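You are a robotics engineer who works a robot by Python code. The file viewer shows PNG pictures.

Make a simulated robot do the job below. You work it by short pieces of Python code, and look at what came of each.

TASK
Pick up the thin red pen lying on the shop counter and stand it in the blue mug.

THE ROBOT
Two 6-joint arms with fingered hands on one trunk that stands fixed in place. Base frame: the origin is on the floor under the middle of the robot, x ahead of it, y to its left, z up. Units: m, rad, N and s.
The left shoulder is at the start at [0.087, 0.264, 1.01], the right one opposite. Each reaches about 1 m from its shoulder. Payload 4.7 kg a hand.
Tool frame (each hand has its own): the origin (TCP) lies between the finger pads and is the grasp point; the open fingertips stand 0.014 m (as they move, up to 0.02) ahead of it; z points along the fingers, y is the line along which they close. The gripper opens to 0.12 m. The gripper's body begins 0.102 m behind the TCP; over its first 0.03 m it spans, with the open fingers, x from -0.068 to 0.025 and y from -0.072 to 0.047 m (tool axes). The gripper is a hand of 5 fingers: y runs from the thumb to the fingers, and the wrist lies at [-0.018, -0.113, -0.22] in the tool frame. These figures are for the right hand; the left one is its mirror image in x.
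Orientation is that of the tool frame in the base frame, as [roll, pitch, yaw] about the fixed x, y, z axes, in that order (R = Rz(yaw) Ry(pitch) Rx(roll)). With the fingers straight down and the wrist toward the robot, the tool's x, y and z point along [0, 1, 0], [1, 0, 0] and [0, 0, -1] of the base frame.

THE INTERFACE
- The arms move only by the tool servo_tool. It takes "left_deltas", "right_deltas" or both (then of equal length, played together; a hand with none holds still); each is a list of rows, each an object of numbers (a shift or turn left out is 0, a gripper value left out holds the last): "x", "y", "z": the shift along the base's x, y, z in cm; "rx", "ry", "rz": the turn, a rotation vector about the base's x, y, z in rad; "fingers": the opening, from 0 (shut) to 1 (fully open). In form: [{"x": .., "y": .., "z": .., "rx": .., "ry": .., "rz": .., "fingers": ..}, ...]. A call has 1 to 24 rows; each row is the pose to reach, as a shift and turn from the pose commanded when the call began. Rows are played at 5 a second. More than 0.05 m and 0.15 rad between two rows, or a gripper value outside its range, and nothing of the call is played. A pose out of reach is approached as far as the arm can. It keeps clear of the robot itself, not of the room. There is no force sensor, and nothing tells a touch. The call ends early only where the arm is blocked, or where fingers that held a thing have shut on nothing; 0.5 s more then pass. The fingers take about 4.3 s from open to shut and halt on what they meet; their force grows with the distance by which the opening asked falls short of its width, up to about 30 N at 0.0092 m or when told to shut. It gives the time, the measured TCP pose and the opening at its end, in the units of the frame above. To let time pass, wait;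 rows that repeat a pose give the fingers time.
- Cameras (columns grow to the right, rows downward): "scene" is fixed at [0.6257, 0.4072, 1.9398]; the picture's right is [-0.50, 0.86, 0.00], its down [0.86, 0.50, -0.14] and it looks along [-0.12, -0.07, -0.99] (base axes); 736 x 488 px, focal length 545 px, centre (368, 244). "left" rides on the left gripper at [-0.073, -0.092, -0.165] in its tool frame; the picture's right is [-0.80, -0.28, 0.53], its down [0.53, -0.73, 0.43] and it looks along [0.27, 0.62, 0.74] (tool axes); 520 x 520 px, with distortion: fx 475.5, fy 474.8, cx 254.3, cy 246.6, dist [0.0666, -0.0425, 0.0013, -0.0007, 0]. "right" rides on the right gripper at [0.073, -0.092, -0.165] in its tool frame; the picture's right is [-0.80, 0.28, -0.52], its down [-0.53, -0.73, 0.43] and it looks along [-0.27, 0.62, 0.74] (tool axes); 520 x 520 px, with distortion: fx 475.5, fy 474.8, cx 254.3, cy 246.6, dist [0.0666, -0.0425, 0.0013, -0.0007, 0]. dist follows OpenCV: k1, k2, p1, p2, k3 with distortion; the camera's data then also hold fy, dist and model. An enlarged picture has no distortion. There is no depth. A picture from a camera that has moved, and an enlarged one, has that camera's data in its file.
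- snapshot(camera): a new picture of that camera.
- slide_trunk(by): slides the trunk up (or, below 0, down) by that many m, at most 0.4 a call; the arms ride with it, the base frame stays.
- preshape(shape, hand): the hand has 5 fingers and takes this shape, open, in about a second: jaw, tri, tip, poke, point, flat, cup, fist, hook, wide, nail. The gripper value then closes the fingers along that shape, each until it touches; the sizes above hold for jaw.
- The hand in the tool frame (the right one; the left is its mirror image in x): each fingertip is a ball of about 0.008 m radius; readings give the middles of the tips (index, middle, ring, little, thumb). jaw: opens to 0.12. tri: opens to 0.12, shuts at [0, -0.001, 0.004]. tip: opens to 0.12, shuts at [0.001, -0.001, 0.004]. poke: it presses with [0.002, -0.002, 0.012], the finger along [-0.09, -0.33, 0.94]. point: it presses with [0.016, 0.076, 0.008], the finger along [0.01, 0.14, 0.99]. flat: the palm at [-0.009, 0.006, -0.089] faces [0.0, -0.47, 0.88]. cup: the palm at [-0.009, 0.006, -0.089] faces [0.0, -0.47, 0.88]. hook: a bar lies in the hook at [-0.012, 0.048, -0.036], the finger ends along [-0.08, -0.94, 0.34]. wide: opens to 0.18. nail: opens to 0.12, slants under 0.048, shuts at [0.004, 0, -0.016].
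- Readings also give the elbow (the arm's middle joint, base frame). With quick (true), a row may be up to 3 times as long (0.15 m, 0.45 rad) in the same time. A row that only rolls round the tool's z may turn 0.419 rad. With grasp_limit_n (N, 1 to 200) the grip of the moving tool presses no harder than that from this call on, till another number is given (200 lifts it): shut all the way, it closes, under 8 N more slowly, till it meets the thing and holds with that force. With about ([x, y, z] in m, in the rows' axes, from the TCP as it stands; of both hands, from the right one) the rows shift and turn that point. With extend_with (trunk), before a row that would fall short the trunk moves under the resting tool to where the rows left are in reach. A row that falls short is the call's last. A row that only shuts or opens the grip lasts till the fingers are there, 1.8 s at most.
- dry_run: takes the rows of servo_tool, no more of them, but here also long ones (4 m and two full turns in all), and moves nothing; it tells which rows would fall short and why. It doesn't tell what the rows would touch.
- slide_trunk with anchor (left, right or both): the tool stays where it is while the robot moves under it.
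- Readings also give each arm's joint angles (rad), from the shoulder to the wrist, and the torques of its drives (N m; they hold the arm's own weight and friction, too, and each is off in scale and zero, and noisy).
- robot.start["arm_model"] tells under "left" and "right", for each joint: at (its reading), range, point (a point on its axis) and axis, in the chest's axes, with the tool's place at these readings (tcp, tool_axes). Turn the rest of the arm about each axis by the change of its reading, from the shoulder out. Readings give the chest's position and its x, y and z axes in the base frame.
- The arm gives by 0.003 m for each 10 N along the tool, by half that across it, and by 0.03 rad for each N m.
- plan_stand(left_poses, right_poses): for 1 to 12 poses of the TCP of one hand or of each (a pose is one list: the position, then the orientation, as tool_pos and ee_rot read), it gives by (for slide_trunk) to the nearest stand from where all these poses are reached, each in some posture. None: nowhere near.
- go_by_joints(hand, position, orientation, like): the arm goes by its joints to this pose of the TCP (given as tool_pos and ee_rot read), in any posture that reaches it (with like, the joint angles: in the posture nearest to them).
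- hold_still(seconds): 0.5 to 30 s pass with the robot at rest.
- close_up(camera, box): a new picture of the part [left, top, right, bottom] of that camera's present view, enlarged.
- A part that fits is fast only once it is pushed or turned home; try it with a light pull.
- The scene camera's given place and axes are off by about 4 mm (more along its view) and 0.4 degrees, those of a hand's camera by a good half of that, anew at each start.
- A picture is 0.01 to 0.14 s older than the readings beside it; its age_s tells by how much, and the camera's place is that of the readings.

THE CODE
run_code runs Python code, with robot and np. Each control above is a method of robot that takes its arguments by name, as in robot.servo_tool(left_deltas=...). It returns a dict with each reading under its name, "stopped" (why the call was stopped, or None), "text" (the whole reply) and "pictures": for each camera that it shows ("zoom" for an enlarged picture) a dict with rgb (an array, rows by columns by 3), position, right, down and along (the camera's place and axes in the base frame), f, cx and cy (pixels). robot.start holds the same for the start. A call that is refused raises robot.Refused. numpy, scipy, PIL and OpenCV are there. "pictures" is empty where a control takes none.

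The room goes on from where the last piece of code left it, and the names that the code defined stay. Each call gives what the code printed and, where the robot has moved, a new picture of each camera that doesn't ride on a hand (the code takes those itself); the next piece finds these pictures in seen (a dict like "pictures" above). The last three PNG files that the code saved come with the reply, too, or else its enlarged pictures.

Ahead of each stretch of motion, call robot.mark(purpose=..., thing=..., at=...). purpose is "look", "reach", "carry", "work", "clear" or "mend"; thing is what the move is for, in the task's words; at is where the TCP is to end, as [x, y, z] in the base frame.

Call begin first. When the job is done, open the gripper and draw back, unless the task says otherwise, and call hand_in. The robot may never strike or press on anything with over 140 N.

Request:
begin()

```text
The code runs in /workdir/runs/start0.
time: 0.0
left_tool_pos: [0.3281, 0.4922, 1.2377]
left_ee_rot: [-3.141, 0.001, 1.572]
left_grip_width: 0.1196
left_shape: jaw
left_fingertips: [[-0.0074, 0.0681, 0.004], [0.0129, 0.0681, 0.0049], [0.0332, 0.0688, -0.0009], [0.0509, 0.0673, -0.0222], [0.0, -0.0675, 0.0031]]
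left_joint angles: [0.895, 2.21, 0.0, 1.794, 2.18, -1.665, 0.424]
left_joint torques: [3.25, 13.0, -0.06, -5.25, -0.6, 1.03, -0.05]
left_elbow: [-0.004, 0.6158, 1.2372]
right_tool_pos: [0.7193, 0.0442, 1.2581]
right_ee_rot: [-3.139, 0.002, 1.569]
right_grip_width: 0.1197
right_shape: jaw
right_fingertips: [[0.0075, 0.0686, 0.0041], [-0.0135, 0.0678, 0.0049], [-0.0332, 0.069, 0.0], [-0.0508, 0.0669, -0.0214], [0.0001, -0.0691, 0.0032]]
right_joint angles: [2.068, 0.108, 0.0, 0.649, 0.222, -1.997, 0.471]
right_joint torques: [23.48, 20.45, -1.35, 6.13, -0.44, 0.13, 0.07]
right_elbow: [0.4417, -0.1156, 1.2237]
trunk travel left (down, up): [-0.479, 0.461]
chest position: [0.0037, 0.003, 1.0017]
chest axes: [[1.0, 0.0004, -0.0032], [-0.0004, 1.0, -0.0025], [0.0031, 0.0025, 1.0]]
at 0 s; pictures: scene
```

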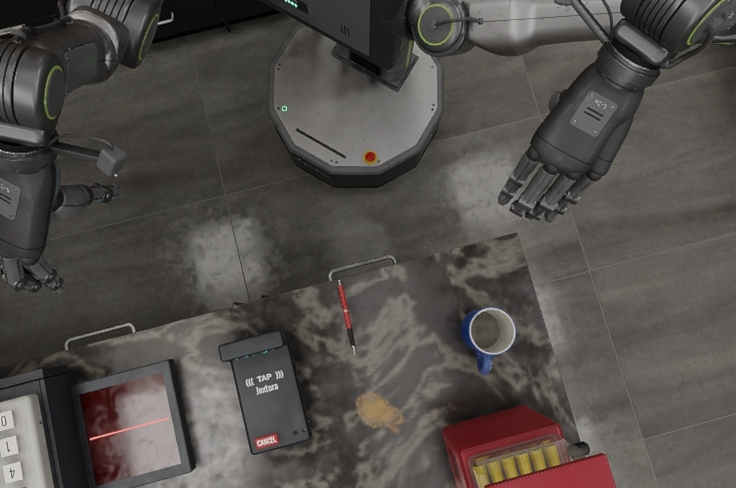

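```python
from PIL import Image
print(robot.start.keys())
print(robot.start["arm_model"])
def save(p,n): Image.fromarray(p['rgb']).save(n)
S=robot.snapshot(camera="scene")['pictures']['scene']
print({k:v for k,v in S.items() if k!='rgb'})
z1=robot.close_up(camera="scene",box=[290,260,410,380])['pictures']['zoom']
z2=robot.close_up(camera="scene",box=[430,280,550,400])['pictures']['zoom']
print({k:v for k,v in z1.items() if k!='rgb'}, z1['rgb'].shape)
L=robot.snapshot(camera="left")['pictures']['left']
R=robot.snapshot(camera="right")['pictures']['right']
print({k:v for k,v in L.items() if k!='rgb'})
print({k:v for k,v in R.items() if k!='rgb'})
save(z1,'z1.png');save(z2,'z2.png')
Image.fromarray(np.hstack([L['rgb'],R['rgb']])).save('lr.png')
```

```text
dict_keys(['stopped', 'text', 'time', 'left_tool_pos', 'left_ee_rot', 'left_grip_width', 'left_shape', 'left_fingertips', 'left_joint angles', 'left_joint torques', 'left_elbow', 'right_tool_pos', 'right_ee_rot', 'right_grip_width', 'right_shape', 'right_fingertips', 'right_joint angles', 'right_joint torques', 'right_elbow', 'trunk travel left (down, up)', 'chest position', 'chest axes', 'pictures', 'arm_model'])
{'left': {'at': [0.89553, 2.20924, 0.0, 1.79437, 2.18061, -1.66452, 0.42446], 'range': [[-1.15192, 2.96706], [-0.40143, 2.56563], [0.0, 0.0], [0.03491, 2.51327], [-2.86234, 2.86234], [-2.00713, 2.00713], [-3.00197, 3.00197]], 'point': [[0.0668, 0.1887, 0.001], [0.0842, 0.2618, 0.0093], [0.0508, 0.3692, 0.0705], [-0.0069, 0.6123, 0.2377], [0.0587, 0.594, 0.3231], [0.2062, 0.5025, 0.4611], [0.2395, 0.5028, 0.4173]], 'axis': [[0.0009, -0.9546, -0.2979], [0.6228, -0.2325, 0.747], [0.0, 0.0, 0.0], [0.7377, 0.4927, -0.4616], [-0.6651, 0.4127, -0.6224], [-0.3273, -0.9102, -0.2538], [-0.606, -0.0039, 0.7955]], 'slides':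 [False, False, False, False, False, False, False], 'tcp': [0.3208, 0.4858, 0.2413], 'tool_axes': [[-0.0004, 1.0, 0.0046], [1.0, 0.0004, 0.0052], [0.0052, 0.0046, -1.0]]}, 'right': {'at': [2.06787, 0.10804, 0.0, 0.64996, 0.22201, -1.99578, 0.47106], 'range': [[-1.15192, 2.96706], [-0.40143, 2.56563], [0.0, 0.0], [0.03491, 2.51327], [-2.86234, 2.86234], [-2.00713, 2.00713], [-3.00197, 3.00197]], 'point': [[0.0668, -0.1938, 0.0001], [0.0864, -0.2597, 0.0315], [0.1967, -0.2188, 0.082], [0.4387, -0.1149, 0.227], [0.5093, -0.0725, 0.2988], [0.597, 0.0185, 0.4809], [0.6304, 0.0187, 0.4372]], 'axis': [[-0.0009, -0.9561, 0.2931], [0.4794, -0.2576, -0.8389], [0.0, 0.0, 0.0], [0.1665, -0.9119, 0.3752], [0.3958, 0.4103, 0.8216], [0.3613, -0.8921, 0.2715], [0.606, 0.0033, -0.7955]], 'slides': [False, False, False, False, False, False, False], 'tcp': [0.7116, 0.0372, 0.2613], 'tool_axes': [[-0.0003, 1.0, 0.004], [1.0, 0.0002, 0.0052], [0.0052, 0.004, -1.0]]}}
{'position': array([0.6257, 0.4072, 1.9398]), 'right': array([-0.5025,  0.8646,  0.    ]), 'down': array([ 0.856 ,  0.4975, -0.1407]), 'along': array([-0.1217, -0.0707, -0.99  ]), 'f': 544.8, 'cx': 368.0, 'cy': 244.0, 'age_s': 0.099}
{'position': array([0.6257, 0.4072, 1.9398]), 'right': array([-0.5025,  0.8646,  0.    ]), 'down': array([ 0.856 ,  0.4975, -0.1407]), 'along': array([-0.1217, -0.0707, -0.99  ]), 'f': 2215.4, 'cx': 441.2, 'cy': -65.1, 'age_s': 0.099} (488, 736, 3)
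{'position': array([0.2353, 0.4189, 1.4042]), 'right': array([-0.2778, -0.805 , -0.5244]), 'down': array([-0.7344,  0.5298, -0.4243]), 'along': array([ 0.6193,  0.2672, -0.7382]), 'f': 475.5, 'cx': 254.3, 'cy': 246.6, 'fy': 474.8, 'dist': array([ 0.0666, -0.0425,  0.0013, -0.0007,  0.    ]), 'model': 'radial', 'age_s': 0.069}
{'position': array([0.6277, 0.1178, 1.4231]), 'right': array([ 0.2814, -0.8022,  0.5264]), 'down': array([-0.7316, -0.5343, -0.4233]), 'along': array([ 0.621 , -0.2661, -0.7373]), 'f': 475.5, 'cx': 254.3, 'cy': 246.6, 'fy': 474.8, 'dist': array([ 0.0666, -0.0425,  0.0013, -0.0007,  0.    ]), 'model': 'radial', 'age_s': 0.071}
at 0 s; pictures: z1.png, z2.png, lr.png
```

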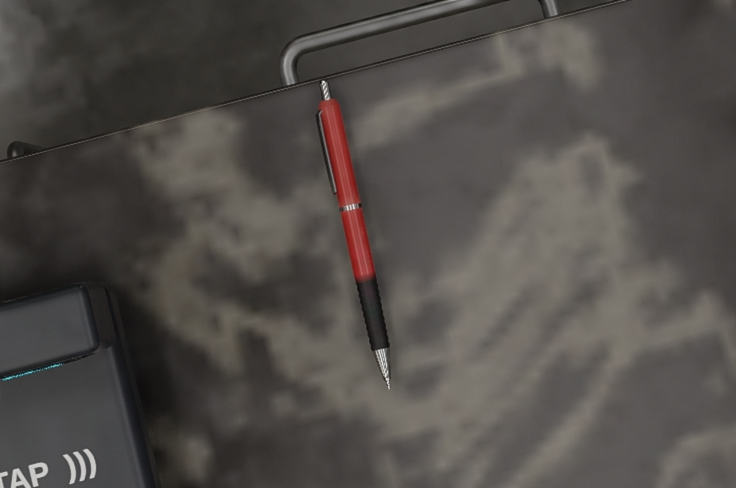

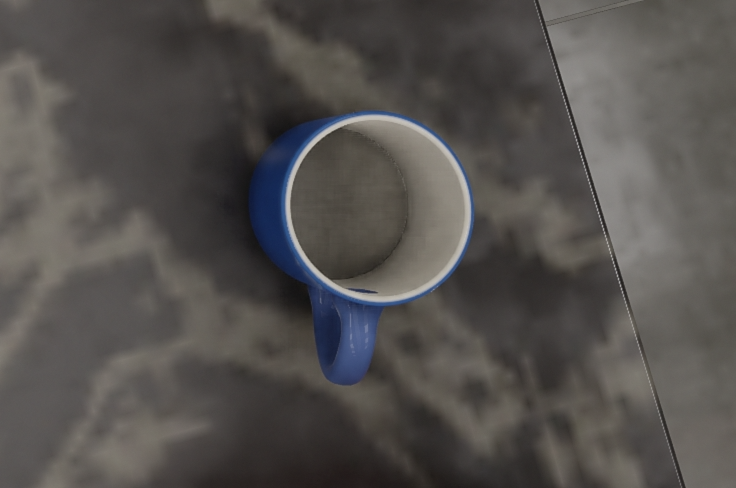

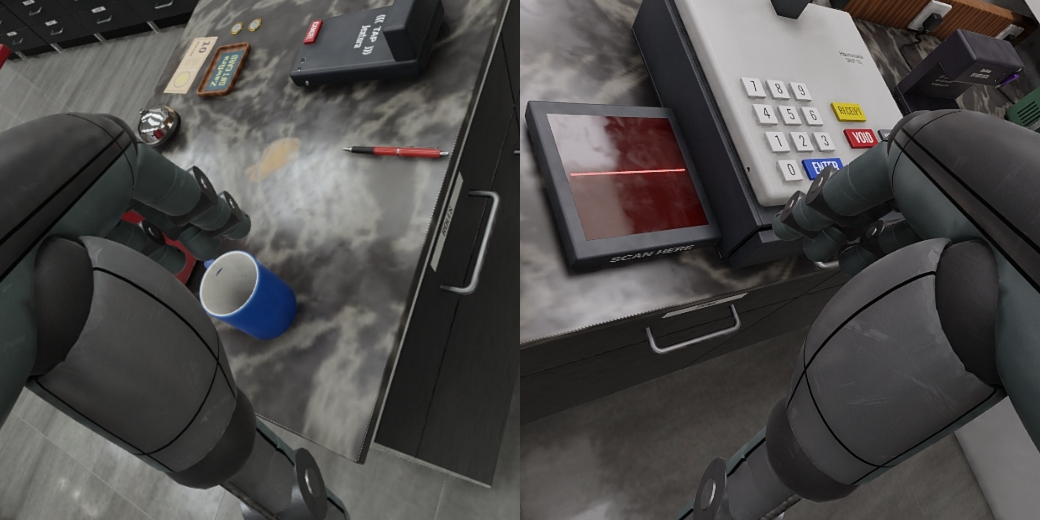

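```python
l1=robot.close_up(camera="left",box=[330,90,460,220])['pictures']['zoom']
l2=robot.close_up(camera="left",box=[180,225,310,355])['pictures']['zoom']
save(l1,'l1.png');save(l2,'l2.png')
print({k:v for k,v in l1.items() if k!='rgb'}, l1['rgb'].shape)
Image.fromarray(S['rgb']).resize((1472,976),Image.LANCZOS).save('s.png')
```

```text
{'position': array([0.2353, 0.4189, 1.4042]), 'right': array([-0.2778, -0.805 , -0.5244]), 'down': array([-0.7344,  0.5298, -0.4243]), 'along': array([ 0.6193,  0.2672, -0.7382]), 'f': 1912.4, 'cx': -300.9, 'cy': 626.5, 'age_s': 0.069} (520, 520, 3)
at 0 s; pictures: l1.png, l2.png, s.png
```

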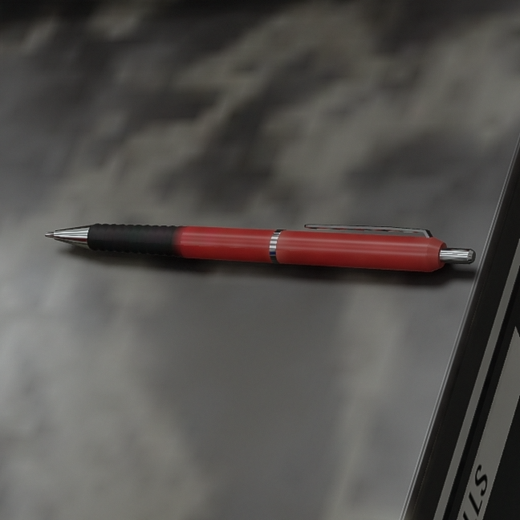

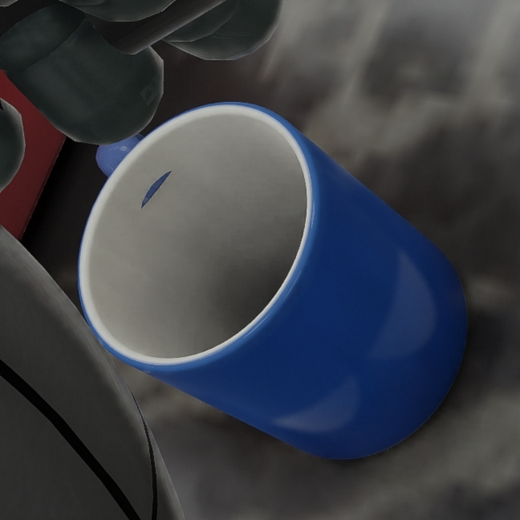

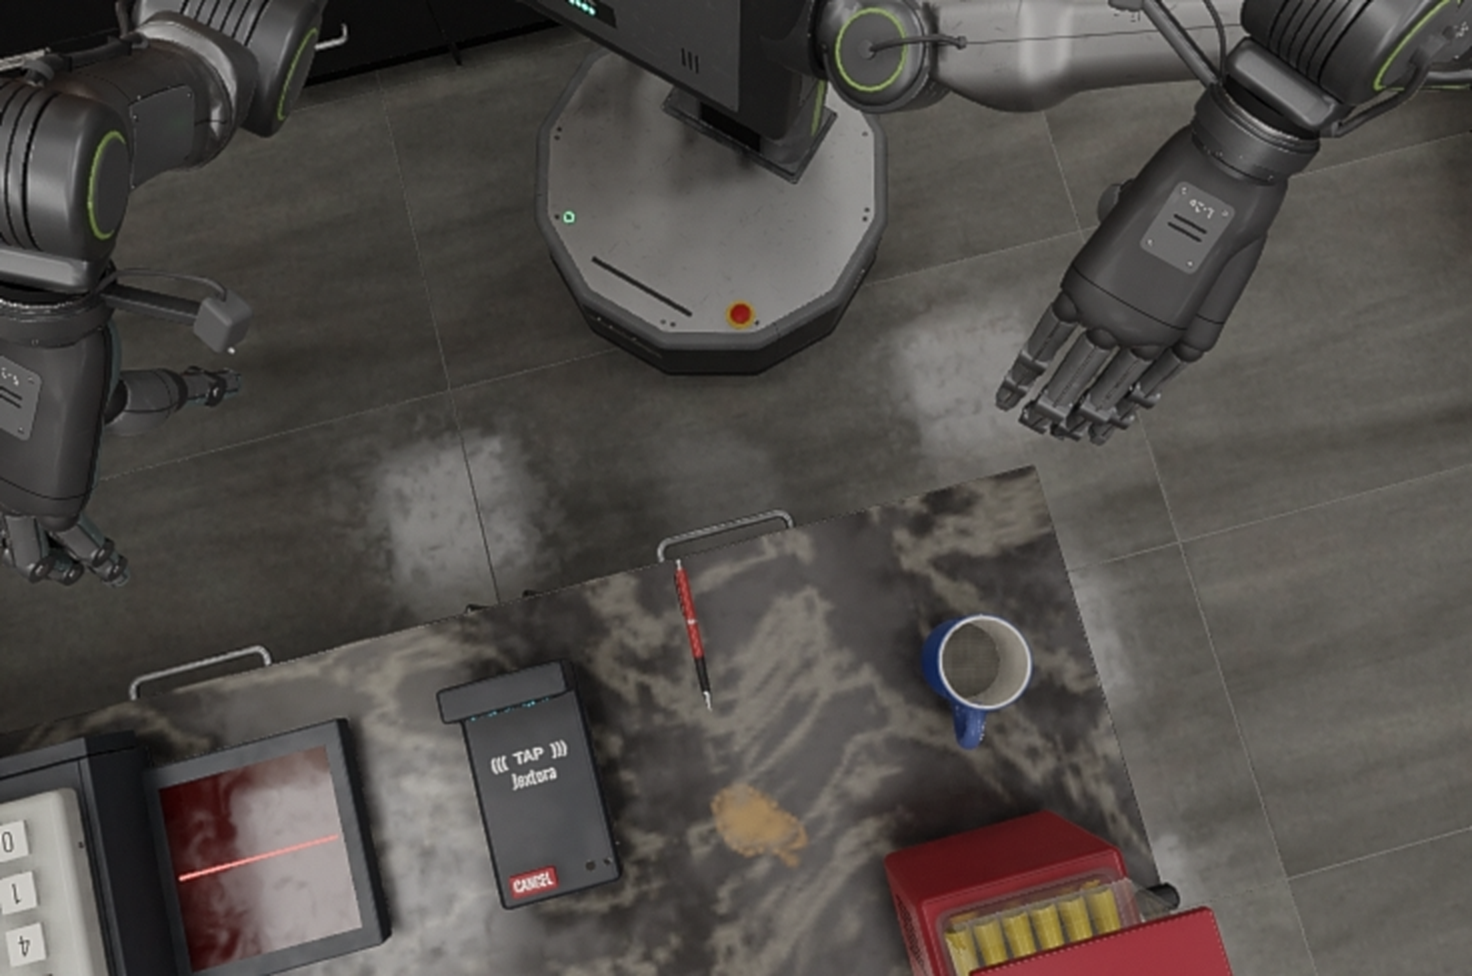

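```python
import cv2
from scipy.spatial.transform import Rotation as Rot
from scipy.optimize import least_squares
def ray(p,u,v):
    if 'dist' in p:
        K=np.array([[p['f'],0,p['cx']],[0,p['fy'],p['cy']],[0,0,1]])
        x,y=cv2.undistortPoints(np.array([[[u,v]]],float),K,np.array(p['dist']))[0,0]
    else: x,y=(u-p['cx'])/p['f'],(v-p['cy'])/p['f']
    d=p['right']*x+p['down']*y+p['along']
    return np.array(p['position']),d/np.linalg.norm(d)
def proj(p,X):
    X=np.atleast_2d(X)-p['position']
    c=np.stack([X@p['right'],X@p['down'],X@p['along']],1)
    if 'dist' in p:
        K=np.array([[p['f'],0,p['cx']],[0,p['fy'],p['cy']],[0,0,1]])
        return cv2.projectPoints(c,np.zeros(3),np.zeros(3),K,np.array(p['dist']))[0][:,0]
    return c[:,:2]/c[:,2:]*p['f']+[p['cx'],p['cy']]
def tri(*rs):
    A=sum(np.eye(3)-np.outer(d,d) for o,d in rs); b=sum((np.eye(3)-np.outer(d,d))@o for o,d in rs)
    X=np.linalg.solve(A,b)
    return X,[np.linalg.norm(np.cross(X-o,d)) for o,d in rs]
def onz(p,u,v,z):
    o,d=ray(p,u,v); return o+d*(z-o[2])/d[2]
np.set_printoptions(precision=4,suppress=True)
for n,a,b in [('tip',(389.5,389),(45,235)),('button',(324,81),(474,257)),('ring',(350,207),(275,246)),('grip',(366,279),(178,242))]:
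    print(n,tri(ray(z1,*a),ray(l1,*b)))
print('corner',tri(ray(S,517,233),ray(L,359,462)))
print('stain',tri(ray(S,378,411),ray(L,277,155)))
# mug rim
pz=[(379,111),(474,208),(380,306),(284,209)]
pl=[(230,102),(316,200),(160,368),(78,275)]
def res(q):
    r=[]
    for p,pts in((z2,pz),(l2,pl)):
        for u,v in pts:
            X=onz(p,u,v,q[2]); r.append(np.linalg.norm(X[:2]-q[:2])-q[3])
    return r
s=least_squares(res,[0.55,0.6,1.0,0.04]);print(s.x,s.fun)
```

```text
tip (array([0.6904, 0.4227, 0.9321]), [np.float64(0.004517866302166318), np.float64(0.0045178663021662535)])
button (array([0.5873, 0.3271, 0.9325]), [np.float64(0.004194465703168211), np.float64(0.004194465703168158)])
ring (array([0.6301, 0.3671, 0.9339]), [np.float64(0.0050554115504959085), np.float64(0.005055411550495965)])
grip (array([0.654 , 0.3894, 0.9333]), [np.float64(0.004895336332847076), np.float64(0.004895336332847113)])
corner (array([0.3415, 0.5684, 0.9266]), [np.float64(0.0014039070625579235), np.float64(0.0014039070625578287)])
stain (array([0.7538, 0.5047, 0.9315]), [np.float64(0.0021544006413052297), np.float64(0.002154400641305453)])
[0.5344 0.5978 1.0216 0.039 ] [ 0.0013 -0.0031 -0.0002  0.0029 -0.0022 -0.0021  0.0014  0.0021]
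at 0 s; pictures: none, as the robot has not moved
```

```python
AM=robot.start['arm_model']['left']
def fk(q,st=robot.start,allp=False):
    T=np.eye(4);pts=[]
    for i in range(7):
        a=np.array(AM['axis'][i]);p=np.array(AM['point'][i])
        pts.append(T[:3,:3]@p+T[:3,3])
        if np.linalg.norm(a)<.1: continue
        Rm=Rot.from_rotvec(a/np.linalg.norm(a)*(q[i]-AM['at'][i])).as_matrix()
        M=np.eye(4);M[:3,:3]=Rm;M[:3,3]=p-Rm@p;T=T@M
    C=np.array(st['chest axes']).T;c=np.array(st['chest position'])
    P=c+C@(T[:3,:3]@AM['tcp']+T[:3,3]);Rr=C@T[:3,:3]@np.array(AM['tool_axes']).T
    if allp: return P,Rr,np.array([c+C@p for p in pts])
    return P,Rr
def ik(P,Rm,q0,st=robot.start):
    idx=[0,1,3,4,5,6];rg=np.array(AM['range'])[idx]
    def f(x):
        q=np.zeros(7);q[idx]=x;p,r=fk(q,st)
        return np.r_[p-P,0.3*Rot.from_matrix(r@Rm.T).as_rotvec()]
    s=least_squares(f,np.clip(np.array(q0)[idx],rg[:,0]+1e-4,rg[:,1]-1e-4),bounds=(rg[:,0],rg[:,1]))
    q=np.zeros(7);q[idx]=s.x;return q,np.linalg.norm(s.fun)
def pose(st): return np.array(st['left_tool_pos']),Rot.from_euler('xyz',st['left_ee_rot']).as_matrix()
def Rgrasp(a):
    d=np.array([np.cos(a),np.sin(a),0]);z=np.array([0,0,-1.]);return np.stack([d,np.cross(z,d),z],1)
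def Rins(a,tilt): return Rgrasp(a)@Rot.from_rotvec([0,tilt,0]).as_matrix()
a0=np.radians(42.8)
q=robot.start['left_joint angles'];print(fk(q))
for P in ([0.66,0.395,1.02],[0.66,0.395,0.92],[0.66,0.395,1.0]):
    q,e=ik(np.array(P),Rgrasp(a0),q);print(P,q,e,fk(q,allp=True)[2][[3,5]])
qg=q
for a in (20,43,60,75,90):
  for t in (70,):
    q=qg
    for s in np.linspace(0,1,8):
        q,e=ik(np.array([0.66,0.395,1.0])*(1-s)+s*np.array([0.545,0.61,1.15]),Rins(a0*(1-s)+s*np.radians(a),s*np.radians(t)),q)
    print(a,t,q,round(e,4))
    q,e=ik(np.array([0.545,0.61,1.04]),Rins(np.radians(a),np.radians(t)),q)
    print('   ',q,round(e,4),fk(q,allp=True)[2][[3,5]].ravel())
print(Rins(a0,np.radians(70)))
for n,uv,z in [('term',(287,333),.97),('term',(311,438),.95),('red',(443,428),1.05),('red',(523,407),1.05),('edge',(240,303),.928)]: print(n,onz(S,*uv,z))
```

```text
(array([0.3249, 0.4899, 1.2408]), array([[-0.0018,  1.    ,  0.0018],
       [ 1.    ,  0.0018,  0.0031],
       [ 0.0031,  0.0017, -1.    ]]))
[0.66, 0.395, 1.02] [ 1.1179  0.9289  0.      1.5026  1.3968 -1.9603 -0.2266] 2.108888378099387e-09 [[0.415  0.5397 0.9717]
 [0.596  0.4903 1.2403]]
[0.66, 0.395, 0.92] [ 0.9041  0.9091  0.      1.6196  1.3673 -1.8276 -0.2613] 4.397656886961209e-10 [[0.383  0.5548 0.8998]
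 [0.596  0.4903 1.1403]]
[0.66, 0.395, 1.0] [ 1.0727  0.9279  0.      1.5317  1.3962 -1.9328 -0.2295] 6.094271589294979e-11 [[0.4089 0.544  0.9568]
 [0.596  0.4903 1.2203]]
20 70 [ 0.4417  1.9234  0.      1.5926  2.2    -0.8585 -1.5584] 0.0806
    [ 0.07    1.9229  0.      1.7074  2.3864 -0.4864 -1.8159] 0.105 [0.1026 0.6674 1.1515 0.4293 0.6491 1.1691]
43 70 [ 0.5157  1.9215  0.      2.0017  1.2538 -0.9713 -0.4814] 0.0561
    [ 0.1543  1.9205  0.      2.2039  0.7248 -0.8521 -0.001 ] 0.0696 [0.1024 0.667  1.1531 0.3825 0.4975 1.1374]
60 70 [ 0.5016  1.9208  0.      2.142   0.9833 -1.1887 -0.1489] 0.0133
    [ 0.1728  1.92    0.      2.2937  0.64   -1.1303  0.1807] 0.0216 [0.1024 0.6669 1.1535 0.3661 0.4735 1.1318]
75 70 [ 0.875   1.4117  0.      2.1741  0.6516 -1.892  -0.3922] 0.0
    [ 0.5402  1.4374  0.      2.3164  0.535  -1.7483 -0.1792] 0.0 [0.2017 0.6771 0.9886 0.3834 0.4452 1.1321]
90 70 [ 0.8896  1.2883  0.      2.1313  0.3778 -2.0071 -0.4669] 0.0386
    [ 0.6639  1.1768  0.      2.2485  0.2077 -2.0071 -0.3908] 0.0226 [0.2778 0.6372 0.9172 0.4232 0.429  1.1242]
[[ 0.251   0.6794  0.6895]
 [ 0.2324 -0.7337  0.6385]
 [ 0.9397  0.     -0.342 ]]
term [0.7146 0.2943 0.97  ]
term [0.85   0.4224 0.95  ]
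red [0.7099 0.5927 1.05  ]
red [0.6183 0.6866 1.05  ]
edge [0.7153 0.1858 0.928 ]
at 0 s; pictures: none, as the robot has not moved
```

```python
def stand(dz):
    s=dict(robot.start);s['chest position']=np.array(s['chest position'])+[0,0,dz];return s
rg=np.array(AM['range'])
def marg(q):
    i=[0,1,3,4,5,6];return np.min(np.minimum(q-rg[:,0],rg[:,1]-q)[i])
for dz in (0.15,0.22,0.3,0.4):
    st=stand(dz);q=robot.start['left_joint angles']
    q,e=ik(np.array([0.66,0.395,0.92]),Rgrasp(a0),[0.9,0.9,0,1.6,1.4,-1.8,-.26],st);qg=q
    print('DZ',dz,q,round(e,4),fk(q,st,True)[2][[3,5]].ravel())
    for a,t in ((43,70),(60,70),(75,70),(90,70),(105,70),(75,80),(90,80),(43,-70),(70,-70),(100,-70),(130,-70)):
        q=qg;em=0;mm=9
        for s in np.linspace(0,1,8):
            q,e=ik(np.array([0.66,0.395,1.0])*(1-s)+s*np.array([0.54,0.605,1.15]),Rins(a0*(1-s)+s*np.radians(a),s*np.radians(t)),q,st);em=max(em,e);mm=min(mm,marg(q))
        q,e=ik(np.array([0.54,0.605,1.04]),Rins(np.radians(a),np.radians(t)),q,st);em=max(em,e);mm=min(mm,marg(q))
        print('   ',a,t,np.round(q,2),round(em,4),round(mm,2),np.round(fk(q,st,True)[2][[3,5]].ravel(),2))
```

```text
DZ 0.15 [ 0.6458  0.811   0.      1.6663  1.2369 -1.6565 -0.3947] 0.0 [0.3337 0.5477 0.9525 0.596  0.4903 1.1403]
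    43 70 [-0.44  1.92  0.    2.29 -0.22 -0.78  0.73] 0.0667 0.22 [0.1  0.67 1.29 0.34 0.53 1.11]
    60 70 [-0.1   1.6   0.    2.38  0.22 -1.15  0.19] 0.0184 0.13 [0.09 0.69 1.16 0.34 0.49 1.13]
    75 70 [ 0.23  1.16  0.    2.39  0.15 -1.66 -0.22] 0.0 0.12 [0.17 0.65 0.99 0.38 0.44 1.13]
    90 70 [ 0.41  0.87  0.    2.31 -0.18 -1.93 -0.48] 0.0196 0.0 [0.25 0.58 0.92 0.43 0.4  1.13]
    105 70 [ 0.52  0.68  0.    2.17 -0.54 -2.01 -0.62] 0.0531 0.0 [0.31 0.52 0.89 0.48 0.38 1.13]
    75 80 [ 0.19  1.02  0.    2.4  -0.11 -1.6  -0.42] 0.0 0.1 [0.17 0.63 0.94 0.38 0.43 1.1 ]
    90 80 [ 0.36  0.76  0.    2.31 -0.42 -1.8  -0.66] 0.0096 0.0 [0.24 0.55 0.88 0.43 0.39 1.1 ]
    43 -70 [ 0.6   1.15  0.    0.9   2.3  -2.01 -0.14] 0.0806 0.0 [0.27 0.64 1.05 0.55 0.8  1.11]
    70 -70 [ 0.55  1.21  0.    0.81  2.33 -1.84 -0.1 ] 0.0 0.13 [0.25 0.65 1.06 0.51 0.84 1.1 ]
    100 -70 [-0.11  1.54  0.    1.39  2.86 -0.94 -0.15] 0.0184 0.0 [0.08 0.69 1.13 0.39 0.8  1.1 ]
    130 -70 [-0.29  1.65  0.    1.74  2.86 -0.15  0.07] 0.0946 0.0 [0.07 0.69 1.18 0.38 0.7  1.09]
DZ 0.22 [ 0.5534  0.7452  0.      1.6357  1.1634 -1.5811 -0.4863] 0.0 [0.3121 0.5339 0.9827 0.596  0.4903 1.1403]
    43 70 [-0.48  1.73  0.    2.25 -0.31 -0.66  0.62] 0.0479 0.21 [0.06 0.69 1.28 0.32 0.55 1.13]
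    60 70 [-0.1   1.28  0.    2.35  0.09 -1.15 -0.06] 0.0028 0.14 [0.08 0.68 1.1  0.34 0.49 1.13]
    75 70 [ 0.12  0.98  0.    2.35 -0.04 -1.55 -0.3 ] 0.0 0.12 [0.14 0.62 0.99 0.38 0.44 1.13]
    90 70 [ 0.28  0.75  0.    2.27 -0.31 -1.77 -0.47] 0.0 0.0 [0.21 0.55 0.93 0.43 0.4  1.13]
    105 70 [ 0.4   0.6   0.    2.13 -0.61 -1.89 -0.55] 0.029 0.0 [0.27 0.49 0.91 0.48 0.38 1.13]
    75 80 [ 0.08  0.85  0.    2.34 -0.27 -1.44 -0.47] 0.0 0.09 [0.13 0.59 0.94 0.38 0.43 1.1 ]
    90 80 [ 0.23  0.63  0.    2.25 -0.54 -1.62 -0.62] 0.0 0.07 [0.2  0.51 0.9  0.43 0.39 1.1 ]
    43 -70 [ 0.56  1.09  0.    0.85  2.2  -2.01 -0.27] 0.0776 0.0 [0.27 0.63 1.09 0.55 0.8  1.11]
    70 -70 [ 0.52  1.14  0.    0.72  2.25 -1.85 -0.23] 0.0 0.16 [0.25 0.64 1.1  0.51 0.84 1.1 ]
    100 -70 [-0.08  1.38  0.    1.35  2.72 -0.95 -0.16] 0.0105 0.0 [0.08 0.69 1.14 0.39 0.8  1.1 ]
    130 -70 [-0.34  1.52  0.    1.77  2.86 -0.1  -0.07] 0.0791 0.0 [0.04 0.69 1.2  0.35 0.69 1.09]
DZ 0.3 [ 0.4717  0.6644  0.      1.5592  1.086  -1.4885 -0.6101] 0.0 [0.2906 0.5127 1.0239 0.596  0.4903 1.1403]
    43 70 [-0.33  1.27  0.    2.18 -0.05 -0.57 -0.04] 0.0117 0.25 [0.02 0.67 1.18 0.32 0.55 1.13]
    60 70 [-0.15  1.01  0.    2.26 -0.05 -1.03 -0.24] 0.0 0.14 [0.05 0.63 1.08 0.34 0.49 1.13]
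    75 70 [ 0.01  0.79  0.    2.26 -0.21 -1.35 -0.36] 0.0 0.14 [0.11 0.57 1.   0.38 0.44 1.13]
    90 70 [ 0.15  0.61  0.    2.18 -0.45 -1.56 -0.44] 0.0 0.16 [0.17 0.51 0.96 0.43 0.4  1.13]
    105 70 [ 0.28  0.49  0.    2.05 -0.69 -1.71 -0.44] 0.0 0.03 [0.22 0.46 0.95 0.48 0.38 1.13]
    75 80 [-0.02  0.67  0.    2.22 -0.43 -1.22 -0.47] 0.0 0.14 [0.09 0.53 0.97 0.38 0.43 1.1 ]
    90 80 [ 0.11  0.51  0.    2.14 -0.66 -1.41 -0.53] 0.0 0.2 [0.15 0.47 0.94 0.43 0.39 1.1 ]
    43 -70 [ 0.54  1.01  0.    0.75  2.05 -2.01 -0.44] 0.0811 0.0 [0.27 0.61 1.14 0.55 0.79 1.12]
    70 -70 [ 0.56  1.04  0.    0.5   2.11 -1.91 -0.43] 0.0 0.1 [0.28 0.61 1.15 0.51 0.84 1.1 ]
    100 -70 [-0.03  1.22  0.    1.25  2.57 -1.01 -0.21] 0.0 0.08 [0.09 0.67 1.15 0.39 0.8  1.1 ]
    130 -70 [-0.36  1.33  0.    1.73  2.86 -0.14 -0.25] 0.0522 0.0 [0.02 0.68 1.2  0.33 0.69 1.1 ]
DZ 0.4 [ 0.4088  0.5661  0.      1.3974  1.0165 -1.3534 -0.79  ] 0.0 [0.2726 0.482  1.0882 0.596  0.4904 1.1403]
    43 70 [-0.3   0.95  0.    2.01  0.01 -0.42 -0.41] 0.0 0.32 [-0.01  0.61  1.16  0.32  0.55  1.13]
    60 70 [-0.19  0.76  0.    2.08 -0.2  -0.81 -0.36] 0.0 0.24 [0.02 0.56 1.09 0.34 0.49 1.13]
    75 70 [-0.08  0.59  0.    2.08 -0.39 -1.08 -0.36] 0.0 0.24 [0.07 0.51 1.05 0.38 0.44 1.13]
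    90 70 [ 0.05  0.46  0.    2.01 -0.6  -1.3  -0.34] 0.0 0.3 [0.12 0.46 1.02 0.43 0.4  1.13]
    105 70 [ 0.17  0.38  0.    1.88 -0.79 -1.49 -0.28] 0.0 0.28 [0.18 0.42 1.02 0.48 0.38 1.13]
    75 80 [-0.1   0.5   0.    2.02 -0.63 -0.94 -0.38] 0.0 0.26 [0.06 0.47 1.03 0.38 0.43 1.1 ]
    90 80 [ 0.02  0.38  0.    1.94 -0.83 -1.17 -0.37] 0.0 0.31 [0.11 0.43 1.01 0.43 0.39 1.1 ]
    43 -70 [ 0.6   0.91  0.    0.49  1.8  -2.01 -0.72] 0.0878 0.0 [0.31 0.58 1.22 0.55 0.79 1.14]
    70 -70 [ 0.64  0.94  0.    0.17  1.92 -1.92 -0.73] 0.0193 0.09 [0.32 0.59 1.24 0.49 0.83 1.11]
    100 -70 [ 0.05  1.03  0.    1.04  2.44 -1.13 -0.33] 0.0 0.28 [0.12 0.63 1.18 0.39 0.8  1.1 ]
    130 -70 [-0.28  1.07  0.    1.57  2.59 -0.27 -0.23] 0.0151 0.0 [0.01 0.64 1.2  0.32 0.7  1.1 ]
at 0 s; pictures: none, as the robot has not moved
```

```python
P0,R0=pose(robot.start)
q=robot.start['left_joint angles']
for dz in np.linspace(0,0.4,9):
    q,e=ik(P0,R0,q,stand(dz));print(round(dz,2),np.round(q,2),round(e,4),np.round(fk(q,stand(dz),True)[2][[3,5]].ravel(),2))
print()
st=stand(0.38);q=robot.start['left_joint angles']
rv=Rot.from_matrix(Rgrasp(a0)@R0.T).as_rotvec()
for s in np.linspace(0,1,9):
    q,e=ik((P0+[0,0,.38])*(1-s)+s*np.array([0.66,0.395,1.0]),Rot.from_rotvec(rv*s).as_matrix()@R0,q,st);print(round(s,2),np.round(q,2),round(e,4),np.round(fk(q,st,True)[2][[3,5]].ravel(),2))
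def pl_(P,Rm): return list(map(float,P))+list(map(float,Rot.from_matrix(Rm).as_euler('xyz')))
print(robot.plan_stand(left_poses=[pl_([0.66,0.395,0.92],Rgrasp(a0)),pl_([0.54,0.605,1.15],Rins(np.radians(70),np.radians(72))),pl_([0.54,0.605,1.04],Rins(np.radians(70),np.radians(72)))])['text'])
```

```text
0.0 [ 0.9   2.19  0.    1.79  2.17 -1.67  0.43] 0.0 [0.   0.62 1.23 0.21 0.51 1.46]
0.05 [ 1.12  1.92  0.    1.92  2.02 -1.91  0.65] 0.0188 [0.08 0.66 1.23 0.23 0.5  1.47]
0.1 [ 1.03  1.92  0.    2.03  2.   -1.85  0.7 ] 0.0471 [0.09 0.66 1.28 0.25 0.47 1.49]
0.15 [ 0.93  1.92  0.    2.14  1.97 -1.78  0.77] 0.0709 [0.09 0.66 1.32 0.27 0.45 1.5 ]
0.2 [ 0.82  1.92  0.    2.28  1.9  -1.68  0.86] 0.089 [0.09 0.66 1.37 0.28 0.43 1.5 ]
0.25 [ 0.67  1.92  0.    2.41  1.79 -1.57  0.97] 0.1007 [0.1  0.66 1.42 0.29 0.41 1.49]
0.3 [ 0.48  1.92  0.    2.51  1.64 -1.44  1.06] 0.1055 [0.1  0.66 1.46 0.3  0.4  1.48]
0.35 [ 0.23  1.93  0.    2.51  1.47 -1.28  1.06] 0.1062 [0.1  0.66 1.51 0.32 0.42 1.47]
0.4 [-0.05  1.94  0.    2.51  1.24 -1.09  1.12] 0.1008 [0.1  0.67 1.55 0.32 0.44 1.45]

0.0 [ 0.9   2.19  0.    1.79  2.17 -1.67  0.43] 0.0 [0.   0.62 1.61 0.21 0.51 1.84]
0.12 [ 0.97  1.92  0.    1.95  2.01 -1.73  0.54] 0.0165 [0.09 0.66 1.55 0.27 0.5  1.77]
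0.25 [ 0.71  1.92  0.    2.05  1.96 -1.47  0.47] 0.0277 [0.1  0.66 1.55 0.33 0.49 1.7 ]
0.38 [ 0.44  1.92  0.    2.12  1.89 -1.18  0.36] 0.0198 [0.1  0.66 1.54 0.37 0.49 1.61]
0.5 [ 0.36  1.69  0.    2.15  1.69 -1.16  0.31] 0.0 [0.14 0.69 1.45 0.4  0.51 1.53]
0.62 [ 0.43  1.3   0.    2.1   1.46 -1.41  0.18] 0.0 [0.2  0.67 1.3  0.45 0.5  1.45]
0.75 [ 0.43  1.03  0.    1.98  1.3  -1.5  -0.05] 0.0 [0.24 0.62 1.21 0.49 0.5  1.37]
0.88 [ 0.44  0.82  0.    1.8   1.17 -1.52 -0.32] 0.0 [0.27 0.57 1.14 0.55 0.5  1.3 ]
1.0 [ 0.47  0.66  0.    1.56  1.09 -1.49 -0.61] 0.0 [0.29 0.51 1.1  0.6  0.49 1.22]
by: 0.0
at 0 s; pictures: scene
```

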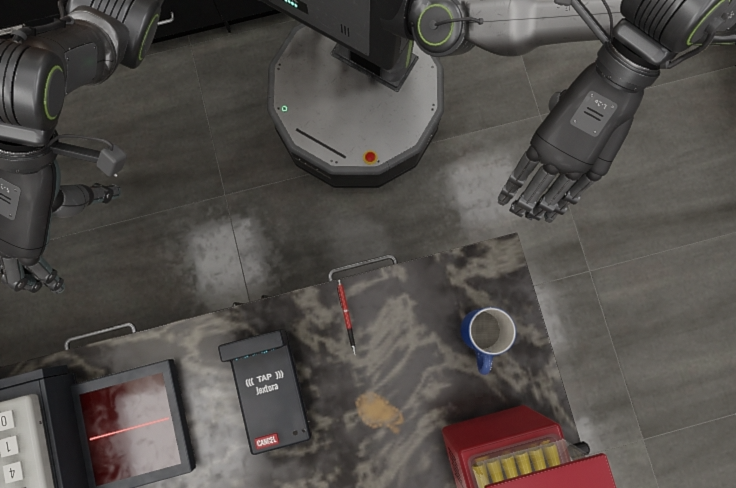

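```python
for W in ([0.55,0.42,1.10],[0.58,0.40,1.08],[0.60,0.39,1.06],[0.56,0.38,1.06],[0.52,0.40,1.08]):
    W=np.array(W);q=robot.start['left_joint angles'];em=0;mm=9
    for s in np.linspace(0,1,15):
        q,e=ik(P0*(1-s)+s*W,Rot.from_rotvec(rv*s).as_matrix()@R0,q);em=max(em,e);mm=min(mm,marg(q))
    print(W,np.round(q,2),round(em,4),round(mm,2),np.round(fk(q,robot.start,True)[2][[3,5]].ravel(),2))
    for dz in np.linspace(0,0.38,9):
        q,e=ik(W,Rgrasp(a0),q,stand(dz));em=max(em,e);mm=min(mm,marg(q))
    print('    ',np.round(q,2),round(em,4),round(mm,2),np.round(fk(q,stand(dz),True)[2][[3,5]].ravel(),2))
```

```text
[0.55 0.42 1.1 ] [ 0.02  2.44  0.    1.78  2.86 -0.85 -0.84] 0.0522 0.0 [0.1  0.54 1.33 0.42 0.52 1.31]
     [-0.57  2.27  0.    2.18  2.86 -0.09 -1.26] 0.1093 0.0 [0.18 0.61 1.62 0.38 0.53 1.38]
[0.58 0.4  1.08] [-0.02  2.46  0.    1.85  2.86 -0.72 -0.83] 0.0751 0.0 [0.11 0.54 1.33 0.43 0.5  1.28]
     [-0.89  2.57  0.    2.13 -1.35 -0.47  3.  ] 0.1239 0.0 [0.29 0.54 1.63 0.4  0.51 1.32]
[0.6  0.39 1.06] [-0.05  2.47  0.    1.9   2.86 -0.62 -0.84] 0.0896 0.0 [0.11 0.53 1.34 0.43 0.49 1.26]
     [-0.93  2.57  0.    1.98  1.35  0.53  0.35] 0.1513 0.0 [0.29 0.54 1.62 0.43 0.55 1.32]
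[0.56 0.38 1.06] [-0.01  2.46  0.    1.93  2.86 -0.67 -0.81] 0.0637 0.0 [0.11 0.54 1.33 0.42 0.48 1.27]
     [-0.93  2.57  0.    2.16 -1.37 -0.5   3.  ] 0.1038 0.0 [0.29 0.54 1.62 0.39 0.51 1.31]
[0.52 0.4  1.08] [ 0.04  2.44  0.    1.86  2.86 -0.83 -0.81] 0.0325 0.0 [0.1  0.54 1.33 0.42 0.5  1.29]
     [-0.61  2.25  0.    2.24  2.86 -0.03 -1.29] 0.1051 0.0 [0.18 0.61 1.61 0.36 0.52 1.36]
at 0 s; pictures: none, as the robot has not moved
```

```python
q0=np.array(robot.start['left_joint angles'])
for W in ([0.55,0.42,1.10],[0.58,0.40,1.08],[0.52,0.40,1.08],[0.5,0.42,1.1]):
    W=np.array(W)
    q,em=ik(W,Rgrasp(a0),[1.1,1.1,0,1.7,1.4,-1.9,0]);mm=marg(q)
    print(W,np.round(q,2),round(em,4),round(mm,2),np.round(fk(q,robot.start,True)[2][[3,5]].ravel(),2))
    for dz in np.linspace(0,0.38,9):
        q,e=ik(W,Rgrasp(a0),q,stand(dz));em=max(em,e);mm=min(mm,marg(q))
    print('    ',np.round(q,2),round(em,4),round(mm,2),np.round(fk(q,stand(dz),True)[2][[3,5]].ravel(),2))
st=stand(0.36)
qh,e=ik(np.array([0.66,0.395,1.02]),Rgrasp(a0),[.5,.7,0,1.6,1.1,-1.5,-.6],st);print(qh,e)
for s in np.linspace(0,1,9):
    p,r,pts=fk(q0*(1-s)+qh*s,st,True);print(np.round(p,2),np.round(r[:,2],2),np.round(pts[[3,5]].ravel(),2))
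```

```text
[0.55 0.42 1.1 ] [ 1.15  1.18  0.    1.67  1.73 -1.98 -0.03] 0.0 0.03 [0.35 0.6  1.03 0.49 0.52 1.32]
     [ 0.32  1.01  0.    1.95  1.38 -1.44 -0.32] 0.0 0.03 [0.21 0.62 1.18 0.49 0.52 1.32]
[0.58 0.4  1.08] [ 1.15  1.09  0.    1.65  1.63 -1.99 -0.04] 0.0 0.02 [0.38 0.58 1.01 0.52 0.5  1.3 ]
     [ 0.38  0.88  0.    1.89  1.27 -1.51 -0.35] 0.0 0.02 [0.24 0.58 1.15 0.52 0.5  1.3 ]
[0.52 0.4  1.08] [ 1.07  1.24  0.    1.82  1.81 -1.89  0.07] 0.0 0.12 [0.33 0.62 1.03 0.46 0.5  1.3 ]
     [ 0.24  1.    0.    2.06  1.34 -1.41 -0.26] 0.0 0.12 [0.18 0.62 1.17 0.46 0.5  1.3 ]
[0.5  0.42 1.1 ] [ 1.07  1.33  0.    1.79  1.89 -1.88  0.04] 0.0 0.13 [0.3  0.64 1.05 0.44 0.52 1.32]
     [ 0.18  1.14  0.    2.09  1.45 -1.31 -0.26] 0.0 0.13 [0.16 0.65 1.21 0.44 0.52 1.32]
[ 0.5093  0.705   0.      1.603   1.1231 -1.5361 -0.5458] 1.5393584811232993e-10
[0.32 0.49 1.6 ] [ 0.  0. -1.] [-0.    0.62  1.6   0.21  0.51  1.82]
[0.39 0.52 1.56] [-0.    0.02 -1.  ] [0.06 0.65 1.56 0.28 0.55 1.78]
[0.45 0.54 1.5 ] [-0.    0.03 -1.  ] [0.12 0.67 1.51 0.35 0.58 1.72]
[0.51 0.55 1.43] [-0.    0.03 -1.  ] [0.17 0.68 1.45 0.41 0.59 1.66]
[0.56 0.54 1.36] [ 0.    0.03 -1.  ] [0.22 0.67 1.38 0.47 0.6  1.58]
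[0.6  0.52 1.27] [ 0.    0.03 -1.  ] [0.26 0.65 1.31 0.52 0.59 1.5 ]
[0.63 0.49 1.19] [ 0.    0.02 -1.  ] [0.28 0.62 1.23 0.55 0.57 1.41]
[0.65 0.45 1.1 ] [ 0.    0.01 -1.  ] [0.3  0.58 1.17 0.58 0.54 1.32]
[0.66 0.4  1.02] [ 0. -0. -1.] [0.3  0.52 1.1  0.6  0.49 1.24]
at 0 s; pictures: none, as the robot has not moved
```

```python
def show(r):
    for k in ('stopped','time','left_tool_pos','left_ee_rot','left_grip_width','left_fingertips','left_joint angles','left_joint torques','left_elbow','chest position'): print(k,r.get(k))
W=np.array([0.5,0.42,1.11])
qW,e=ik(W,Rgrasp(a0),[1.1,1.3,0,1.8,1.9,-1.9,0]);print(qW,e)
robot.mark(purpose="reach",thing="thin red pen",at=W.tolist())
r=robot.preshape(shape="nail",hand="left");print(r['left_fingertips'])
pp=pl_(W,Rgrasp(a0))
r=robot.go_by_joints(hand="left",position=pp[:3],orientation=pp[3:],like=qW.tolist());show(r)
if r['stopped'] is None:
    r=robot.slide_trunk(by=0.37,anchor="both");print(r['text'])
s2=robot.snapshot(camera="left");L2=s2['pictures']['left'];save(L2,'L2.png')
```

```text
[ 1.1083  1.3142  0.      1.7731  1.8824 -1.9095  0.0477] 7.74355844402031e-09
[[-0.0013, 0.0676, 0.0029], [0.0112, -0.0042, -0.0512], [0.0304, -0.0087, -0.0637], [0.0433, -0.0106, -0.0673], [-0.0006, -0.0698, 0.0016]]
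stopped None
time 5.2
left_tool_pos [0.5008, 0.421, 1.1099]
left_ee_rot [3.141, 0.0, 0.748]
left_grip_width 0.1131
left_fingertips [[-0.0013, 0.0676, 0.0029], [0.0114, -0.0038, -0.0554], [0.0296, -0.0072, -0.0657], [0.0431, -0.0106, -0.0731], [-0.0006, -0.0698, 0.0016]]
left_joint angles [1.114, 1.321, 0.0, 1.784, 1.89, -1.908, 0.059]
left_joint torques [22.51, 13.2, -0.07, -0.7, 0.09, 1.08, -0.03]
left_elbow [0.3032, 0.6338, 1.054]
chest position [0.0052, 0.0032, 1.0014]
time: 6.2
left_tool_pos: [0.5004, 0.4195, 1.1096]
left_ee_rot: [3.141, 0.0, 0.748]
left_grip_width: 0.1131
left_shape: nail
left_fingertips: [[-0.0013, 0.0676, 0.0029], [0.0114, -0.0038, -0.0554], [0.0296, -0.0072, -0.0657], [0.0431, -0.0106, -0.0731], [-0.0006, -0.0698, 0.0016]]
left_joint angles: [1.087, 1.332, 0.0, 1.801, 1.895, -1.883, 0.056]
left_joint torques: [21.21, 14.2, 0.27, -1.01, 0.09, 1.17, -0.12]
left_elbow: [0.3008, 0.638, 1.0619]
right_tool_pos: [0.72, 0.0439, 1.2572]
right_ee_rot: [-3.139, 0.002, 1.569]
right_grip_width: 0.1197
right_shape: jaw
right_fingertips: [[0.0075, 0.0686, 0.0041], [-0.0135, 0.0678, 0.0049], [-0.0332, 0.069, 0.0], [-0.0508, 0.0669, -0.0214], [0.0001, -0.0691, 0.0032]]
right_joint angles: [2.037, 0.101, 0.0, 0.709, 0.215, -2.023, 0.478]
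right_joint torques: [23.54, 19.37, -1.47, 5.82, -0.47, 0.07, 0.1]
right_elbow: [0.4492, -0.1162, 1.2213]
right hand out of reach, approached as far as the arm can: row 1
trunk travel left (down, up): [-0.487, 0.453]
chest position: [0.0045, 0.004, 1.0108]
chest axes: [[1.0, 0.0, -0.0043], [0.0, 1.0, -0.0025], [0.0043, 0.0025, 1.0]]
at 6 s; pictures: scene, L2.png
```

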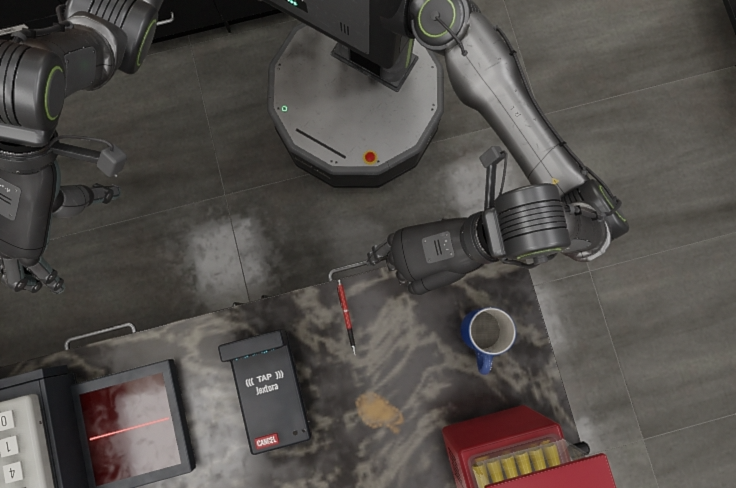

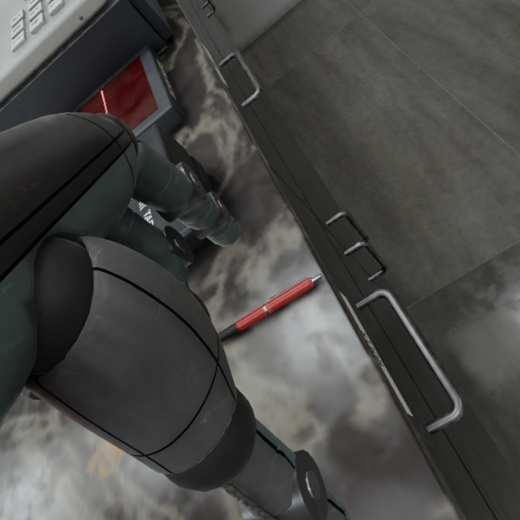

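```python
r=robot.slide_trunk(by=0.36,anchor="left");print(r['text'])
s2=robot.snapshot(camera="left");L2=s2['pictures']['left']
l3=robot.close_up(camera="left",box=[205,245,335,375])['pictures']['zoom'];save(l3,'l3.png')
```

```text
time: 14.2
left_tool_pos: [0.5006, 0.4191, 1.1097]
left_ee_rot: [3.141, 0.0, 0.748]
left_grip_width: 0.1131
left_shape: nail
left_fingertips: [[-0.0013, 0.0676, 0.0029], [0.0114, -0.0038, -0.0554], [0.0296, -0.0072, -0.0657], [0.0431, -0.0106, -0.0731], [-0.0006, -0.0698, 0.0016]]
left_joint angles: [0.202, 1.201, 0.0, 2.119, 1.489, -1.292, -0.211]
left_joint torques: [15.17, 20.35, -0.05, 2.87, 0.41, 1.14, -0.15]
left_elbow: [0.1602, 0.6616, 1.2261]
right_tool_pos: [0.7187, 0.0436, 1.6178]
right_ee_rot: [-3.139, 0.002, 1.569]
right_grip_width: 0.1197
right_shape: jaw
right_fingertips: [[0.0075, 0.0686, 0.0041], [-0.0135, 0.0678, 0.0049], [-0.0332, 0.069, 0.0], [-0.0508, 0.0669, -0.0214], [0.0001, -0.0691, 0.0032]]
right_joint angles: [2.037, 0.103, 0.0, 0.712, 0.216, -2.028, 0.478]
right_joint torques: [23.84, 20.6, -1.22, 5.44, -0.39, 0.25, 0.02]
right_elbow: [0.4483, -0.1137, 1.5839]
trunk travel left (down, up): [-0.847, 0.093]
chest position: [0.0067, 0.0036, 1.3688]
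chest axes: [[1.0, 0.0, -0.004], [0.0, 1.0, -0.0026], [0.004, 0.0026, 1.0]]
at 14 s; pictures: scene, l3.png
```

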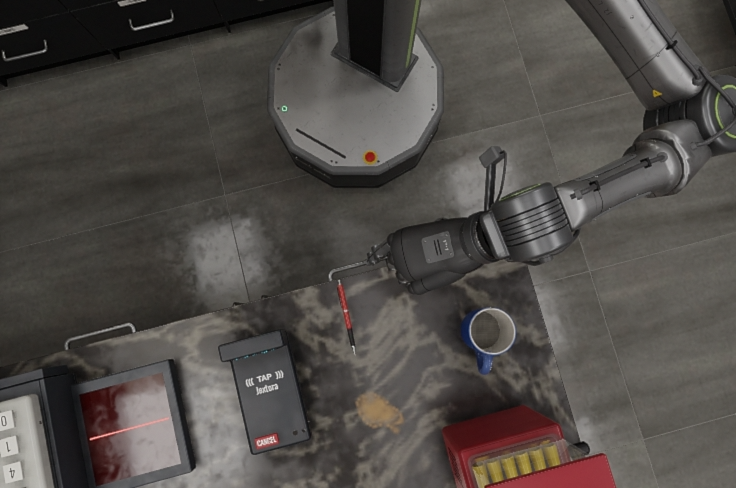

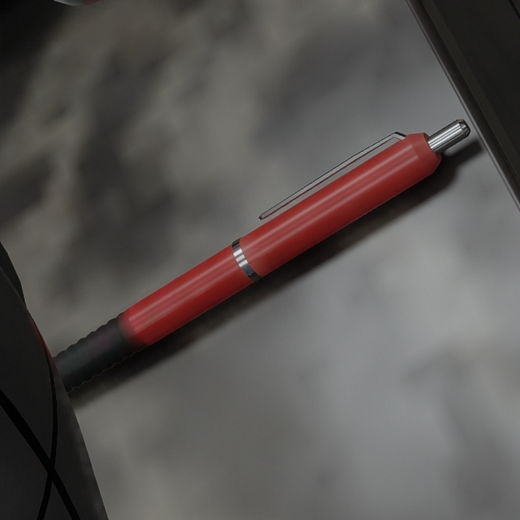

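```python
for n,a,b,c in [('button',(324,81),(474,257),(467,127)),('ring',(350,207),(275,246),(244,260)),('grip',(366,279),(178,242),(128,332))]:
    print(n,tri(ray(l1,*b),ray(l3,*c)),tri(ray(z1,*a),ray(l3,*c)))
    print('   ',tri(ray(z1,*a),ray(l1,*b),ray(l3,*c)))
X=tri(ray(l1,275,246),ray(l3,244,260))[0]
print('dia',np.hypot(262-238,279-238)/l3['f']*((X-l3['position'])@l3['along']))
zz=robot.close_up(camera="scene",box=[350,215,440,305])['pictures']['zoom']
P,Rm=pose(r);im=zz['rgb'].copy()
for t in r['left_fingertips']:
    u=proj(zz,P+Rm@t)[0];cv2.circle(im,(int(u[0]),int(u[1])),4,(255,0,0),-1)
Image.fromarray(im).save('zz.png')
im=L2['rgb'].copy()
for t in r['left_fingertips']:
    u=proj(L2,P+Rm@t)[0];print(u);cv2.circle(im,(int(u[0]),int(u[1])),3,(255,0,0),-1)
Image.fromarray(im).save('L2.png')
```

```text
button (array([0.5837, 0.332 , 0.9381]), [np.float64(0.00045367065595422685), np.float64(0.00045367065595425493)]) (array([0.5878, 0.3259, 0.9303]), [np.float64(0.0033812681614446057), np.float64(0.0033812681614446513)])
    (array([0.5877, 0.3278, 0.9316]), [np.float64(0.005075805531659456), np.float64(0.0033306300899505112), np.float64(0.0017550063066546675)])
ring (array([0.6187, 0.3731, 0.9486]), [np.float64(0.000777605527266172), np.float64(0.000777605527265921)]) (array([0.6306, 0.3656, 0.9323]), [np.float64(0.0036870569213674526), np.float64(0.003687056921367409)])
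    (array([0.6304, 0.3679, 0.9334]), [np.float64(0.0058442551460678), np.float64(0.004273444940330885), np.float64(0.0015757803298402297)])
grip (array([0.6408, 0.3946, 0.9493]), [np.float64(0.0008885594045644248), np.float64(0.0008885594045642377)]) (array([0.6544, 0.3881, 0.9326]), [np.float64(0.003603823510211601), np.float64(0.0036038235102117695)])
    (array([0.6542, 0.3902, 0.9331]), [np.float64(0.005669827704897786), np.float64(0.0041239017571329), np.float64(0.0015576187130344357)])
dia 0.010092744577450033
[226.4974 229.1626]
[149.2641 322.3861]
[ 86.1349 349.4229]
[ 36.6752 373.6062]
[324.5587 527.6944]
at 16 s; pictures: zz.png, L2.png
```

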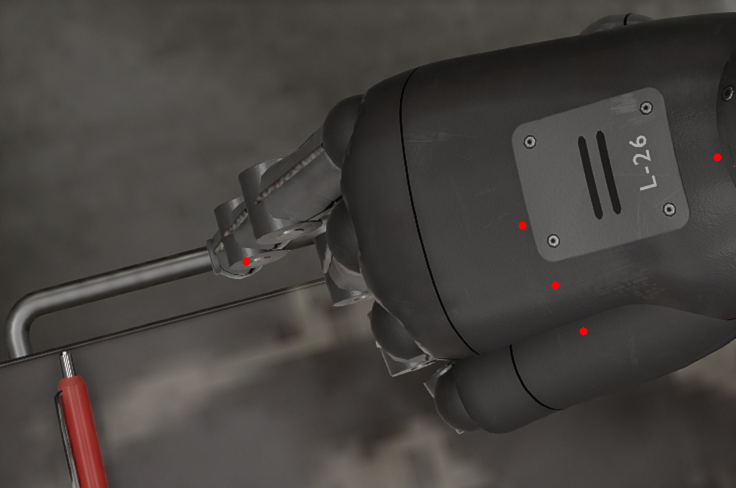

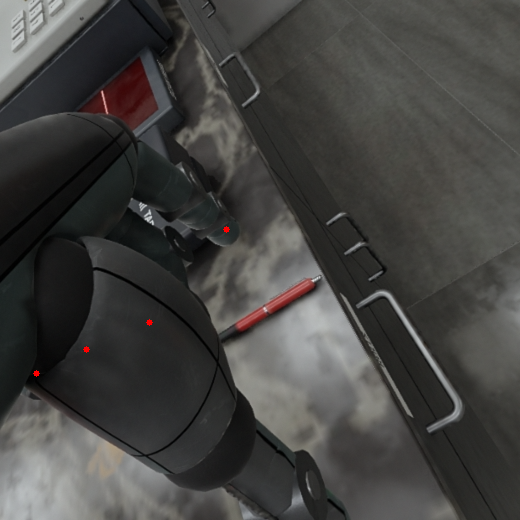

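```python
A=onz(l3,467,127,0.933);B=onz(l3,128,332,0.933);d=(B-A)/np.linalg.norm(B-A);print(A,B,np.degrees(np.arctan2(d[1],d[0])))
G=B+0.015*d;print(G)
def rows_from(P,Rm,path):
    out=[]
    for p,rm,f in path:
        dp=(np.array(p)-P)*100;v=Rot.from_matrix(rm@Rm.T).as_rotvec()
        row=dict(x=float(dp[0]),y=float(dp[1]),z=float(dp[2]),rx=float(v[0]),ry=float(v[1]),rz=float(v[2]))
        if f is not None: row['fingers']=float(f)
        out.append(row)
    return out
def sm(s): return s*s*(3-2*s)
def line(P,Rm,P1,R1,n,f=None):
    v=Rot.from_matrix(R1@Rm.T).as_rotvec()
    return [(P+(np.array(P1)-P)*sm(s),Rot.from_rotvec(v*sm(s)).as_matrix()@Rm,f) for s in np.arange(1,n+1)/n]
Rg=Rgrasp(a0)
H=np.array([*(G+0.003*d)[:2],0.972])
P,Rm=pose(r)
rows=rows_from(P,Rm,line(P,Rm,H,Rg,16,0.022/0.12))
print(robot.dry_run(left_deltas=rows)['text'])
robot.mark(purpose="reach",thing="thin red pen",at=H.tolist())
r=robot.servo_tool(left_deltas=rows);show(r)
s=robot.snapshot(camera="left");L3=s['pictures']['left'];save(L3,'L3.png')
```

```text
[0.5872 0.33   0.933 ] [0.6546 0.3917 0.933 ] 42.48710386661332
[0.6656 0.4019 0.933 ]
every row is in reach
left fingertips at the last pose, as now bent (base frame): [[0.713, 0.354, 0.969], [0.673, 0.415, 1.028], [0.684, 0.431, 1.038], [0.692, 0.441, 1.045], [0.62, 0.455, 0.97]]
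stopped None
time 21.9
left_tool_pos [0.668, 0.4042, 0.972]
left_ee_rot [3.141, 0.002, 0.748]
left_grip_width 0.0221
left_fingertips [[-0.0028, 0.0188, -0.0153], [0.0099, -0.0053, -0.0558], [0.0299, -0.0088, -0.0661], [0.0428, -0.0105, -0.0751], [-0.0025, -0.0207, -0.0151]]
left_joint angles [0.466, 0.663, 0.0, 1.524, 1.087, -1.464, -0.646]
left_joint torques [26.76, 15.13, -0.08, 7.08, 0.95, 0.92, -0.13]
left_elbow [0.2829, 0.5114, 1.0902]
chest position [0.0072, 0.0027, 1.3684]
at 22 s; pictures: scene, L3.png
```

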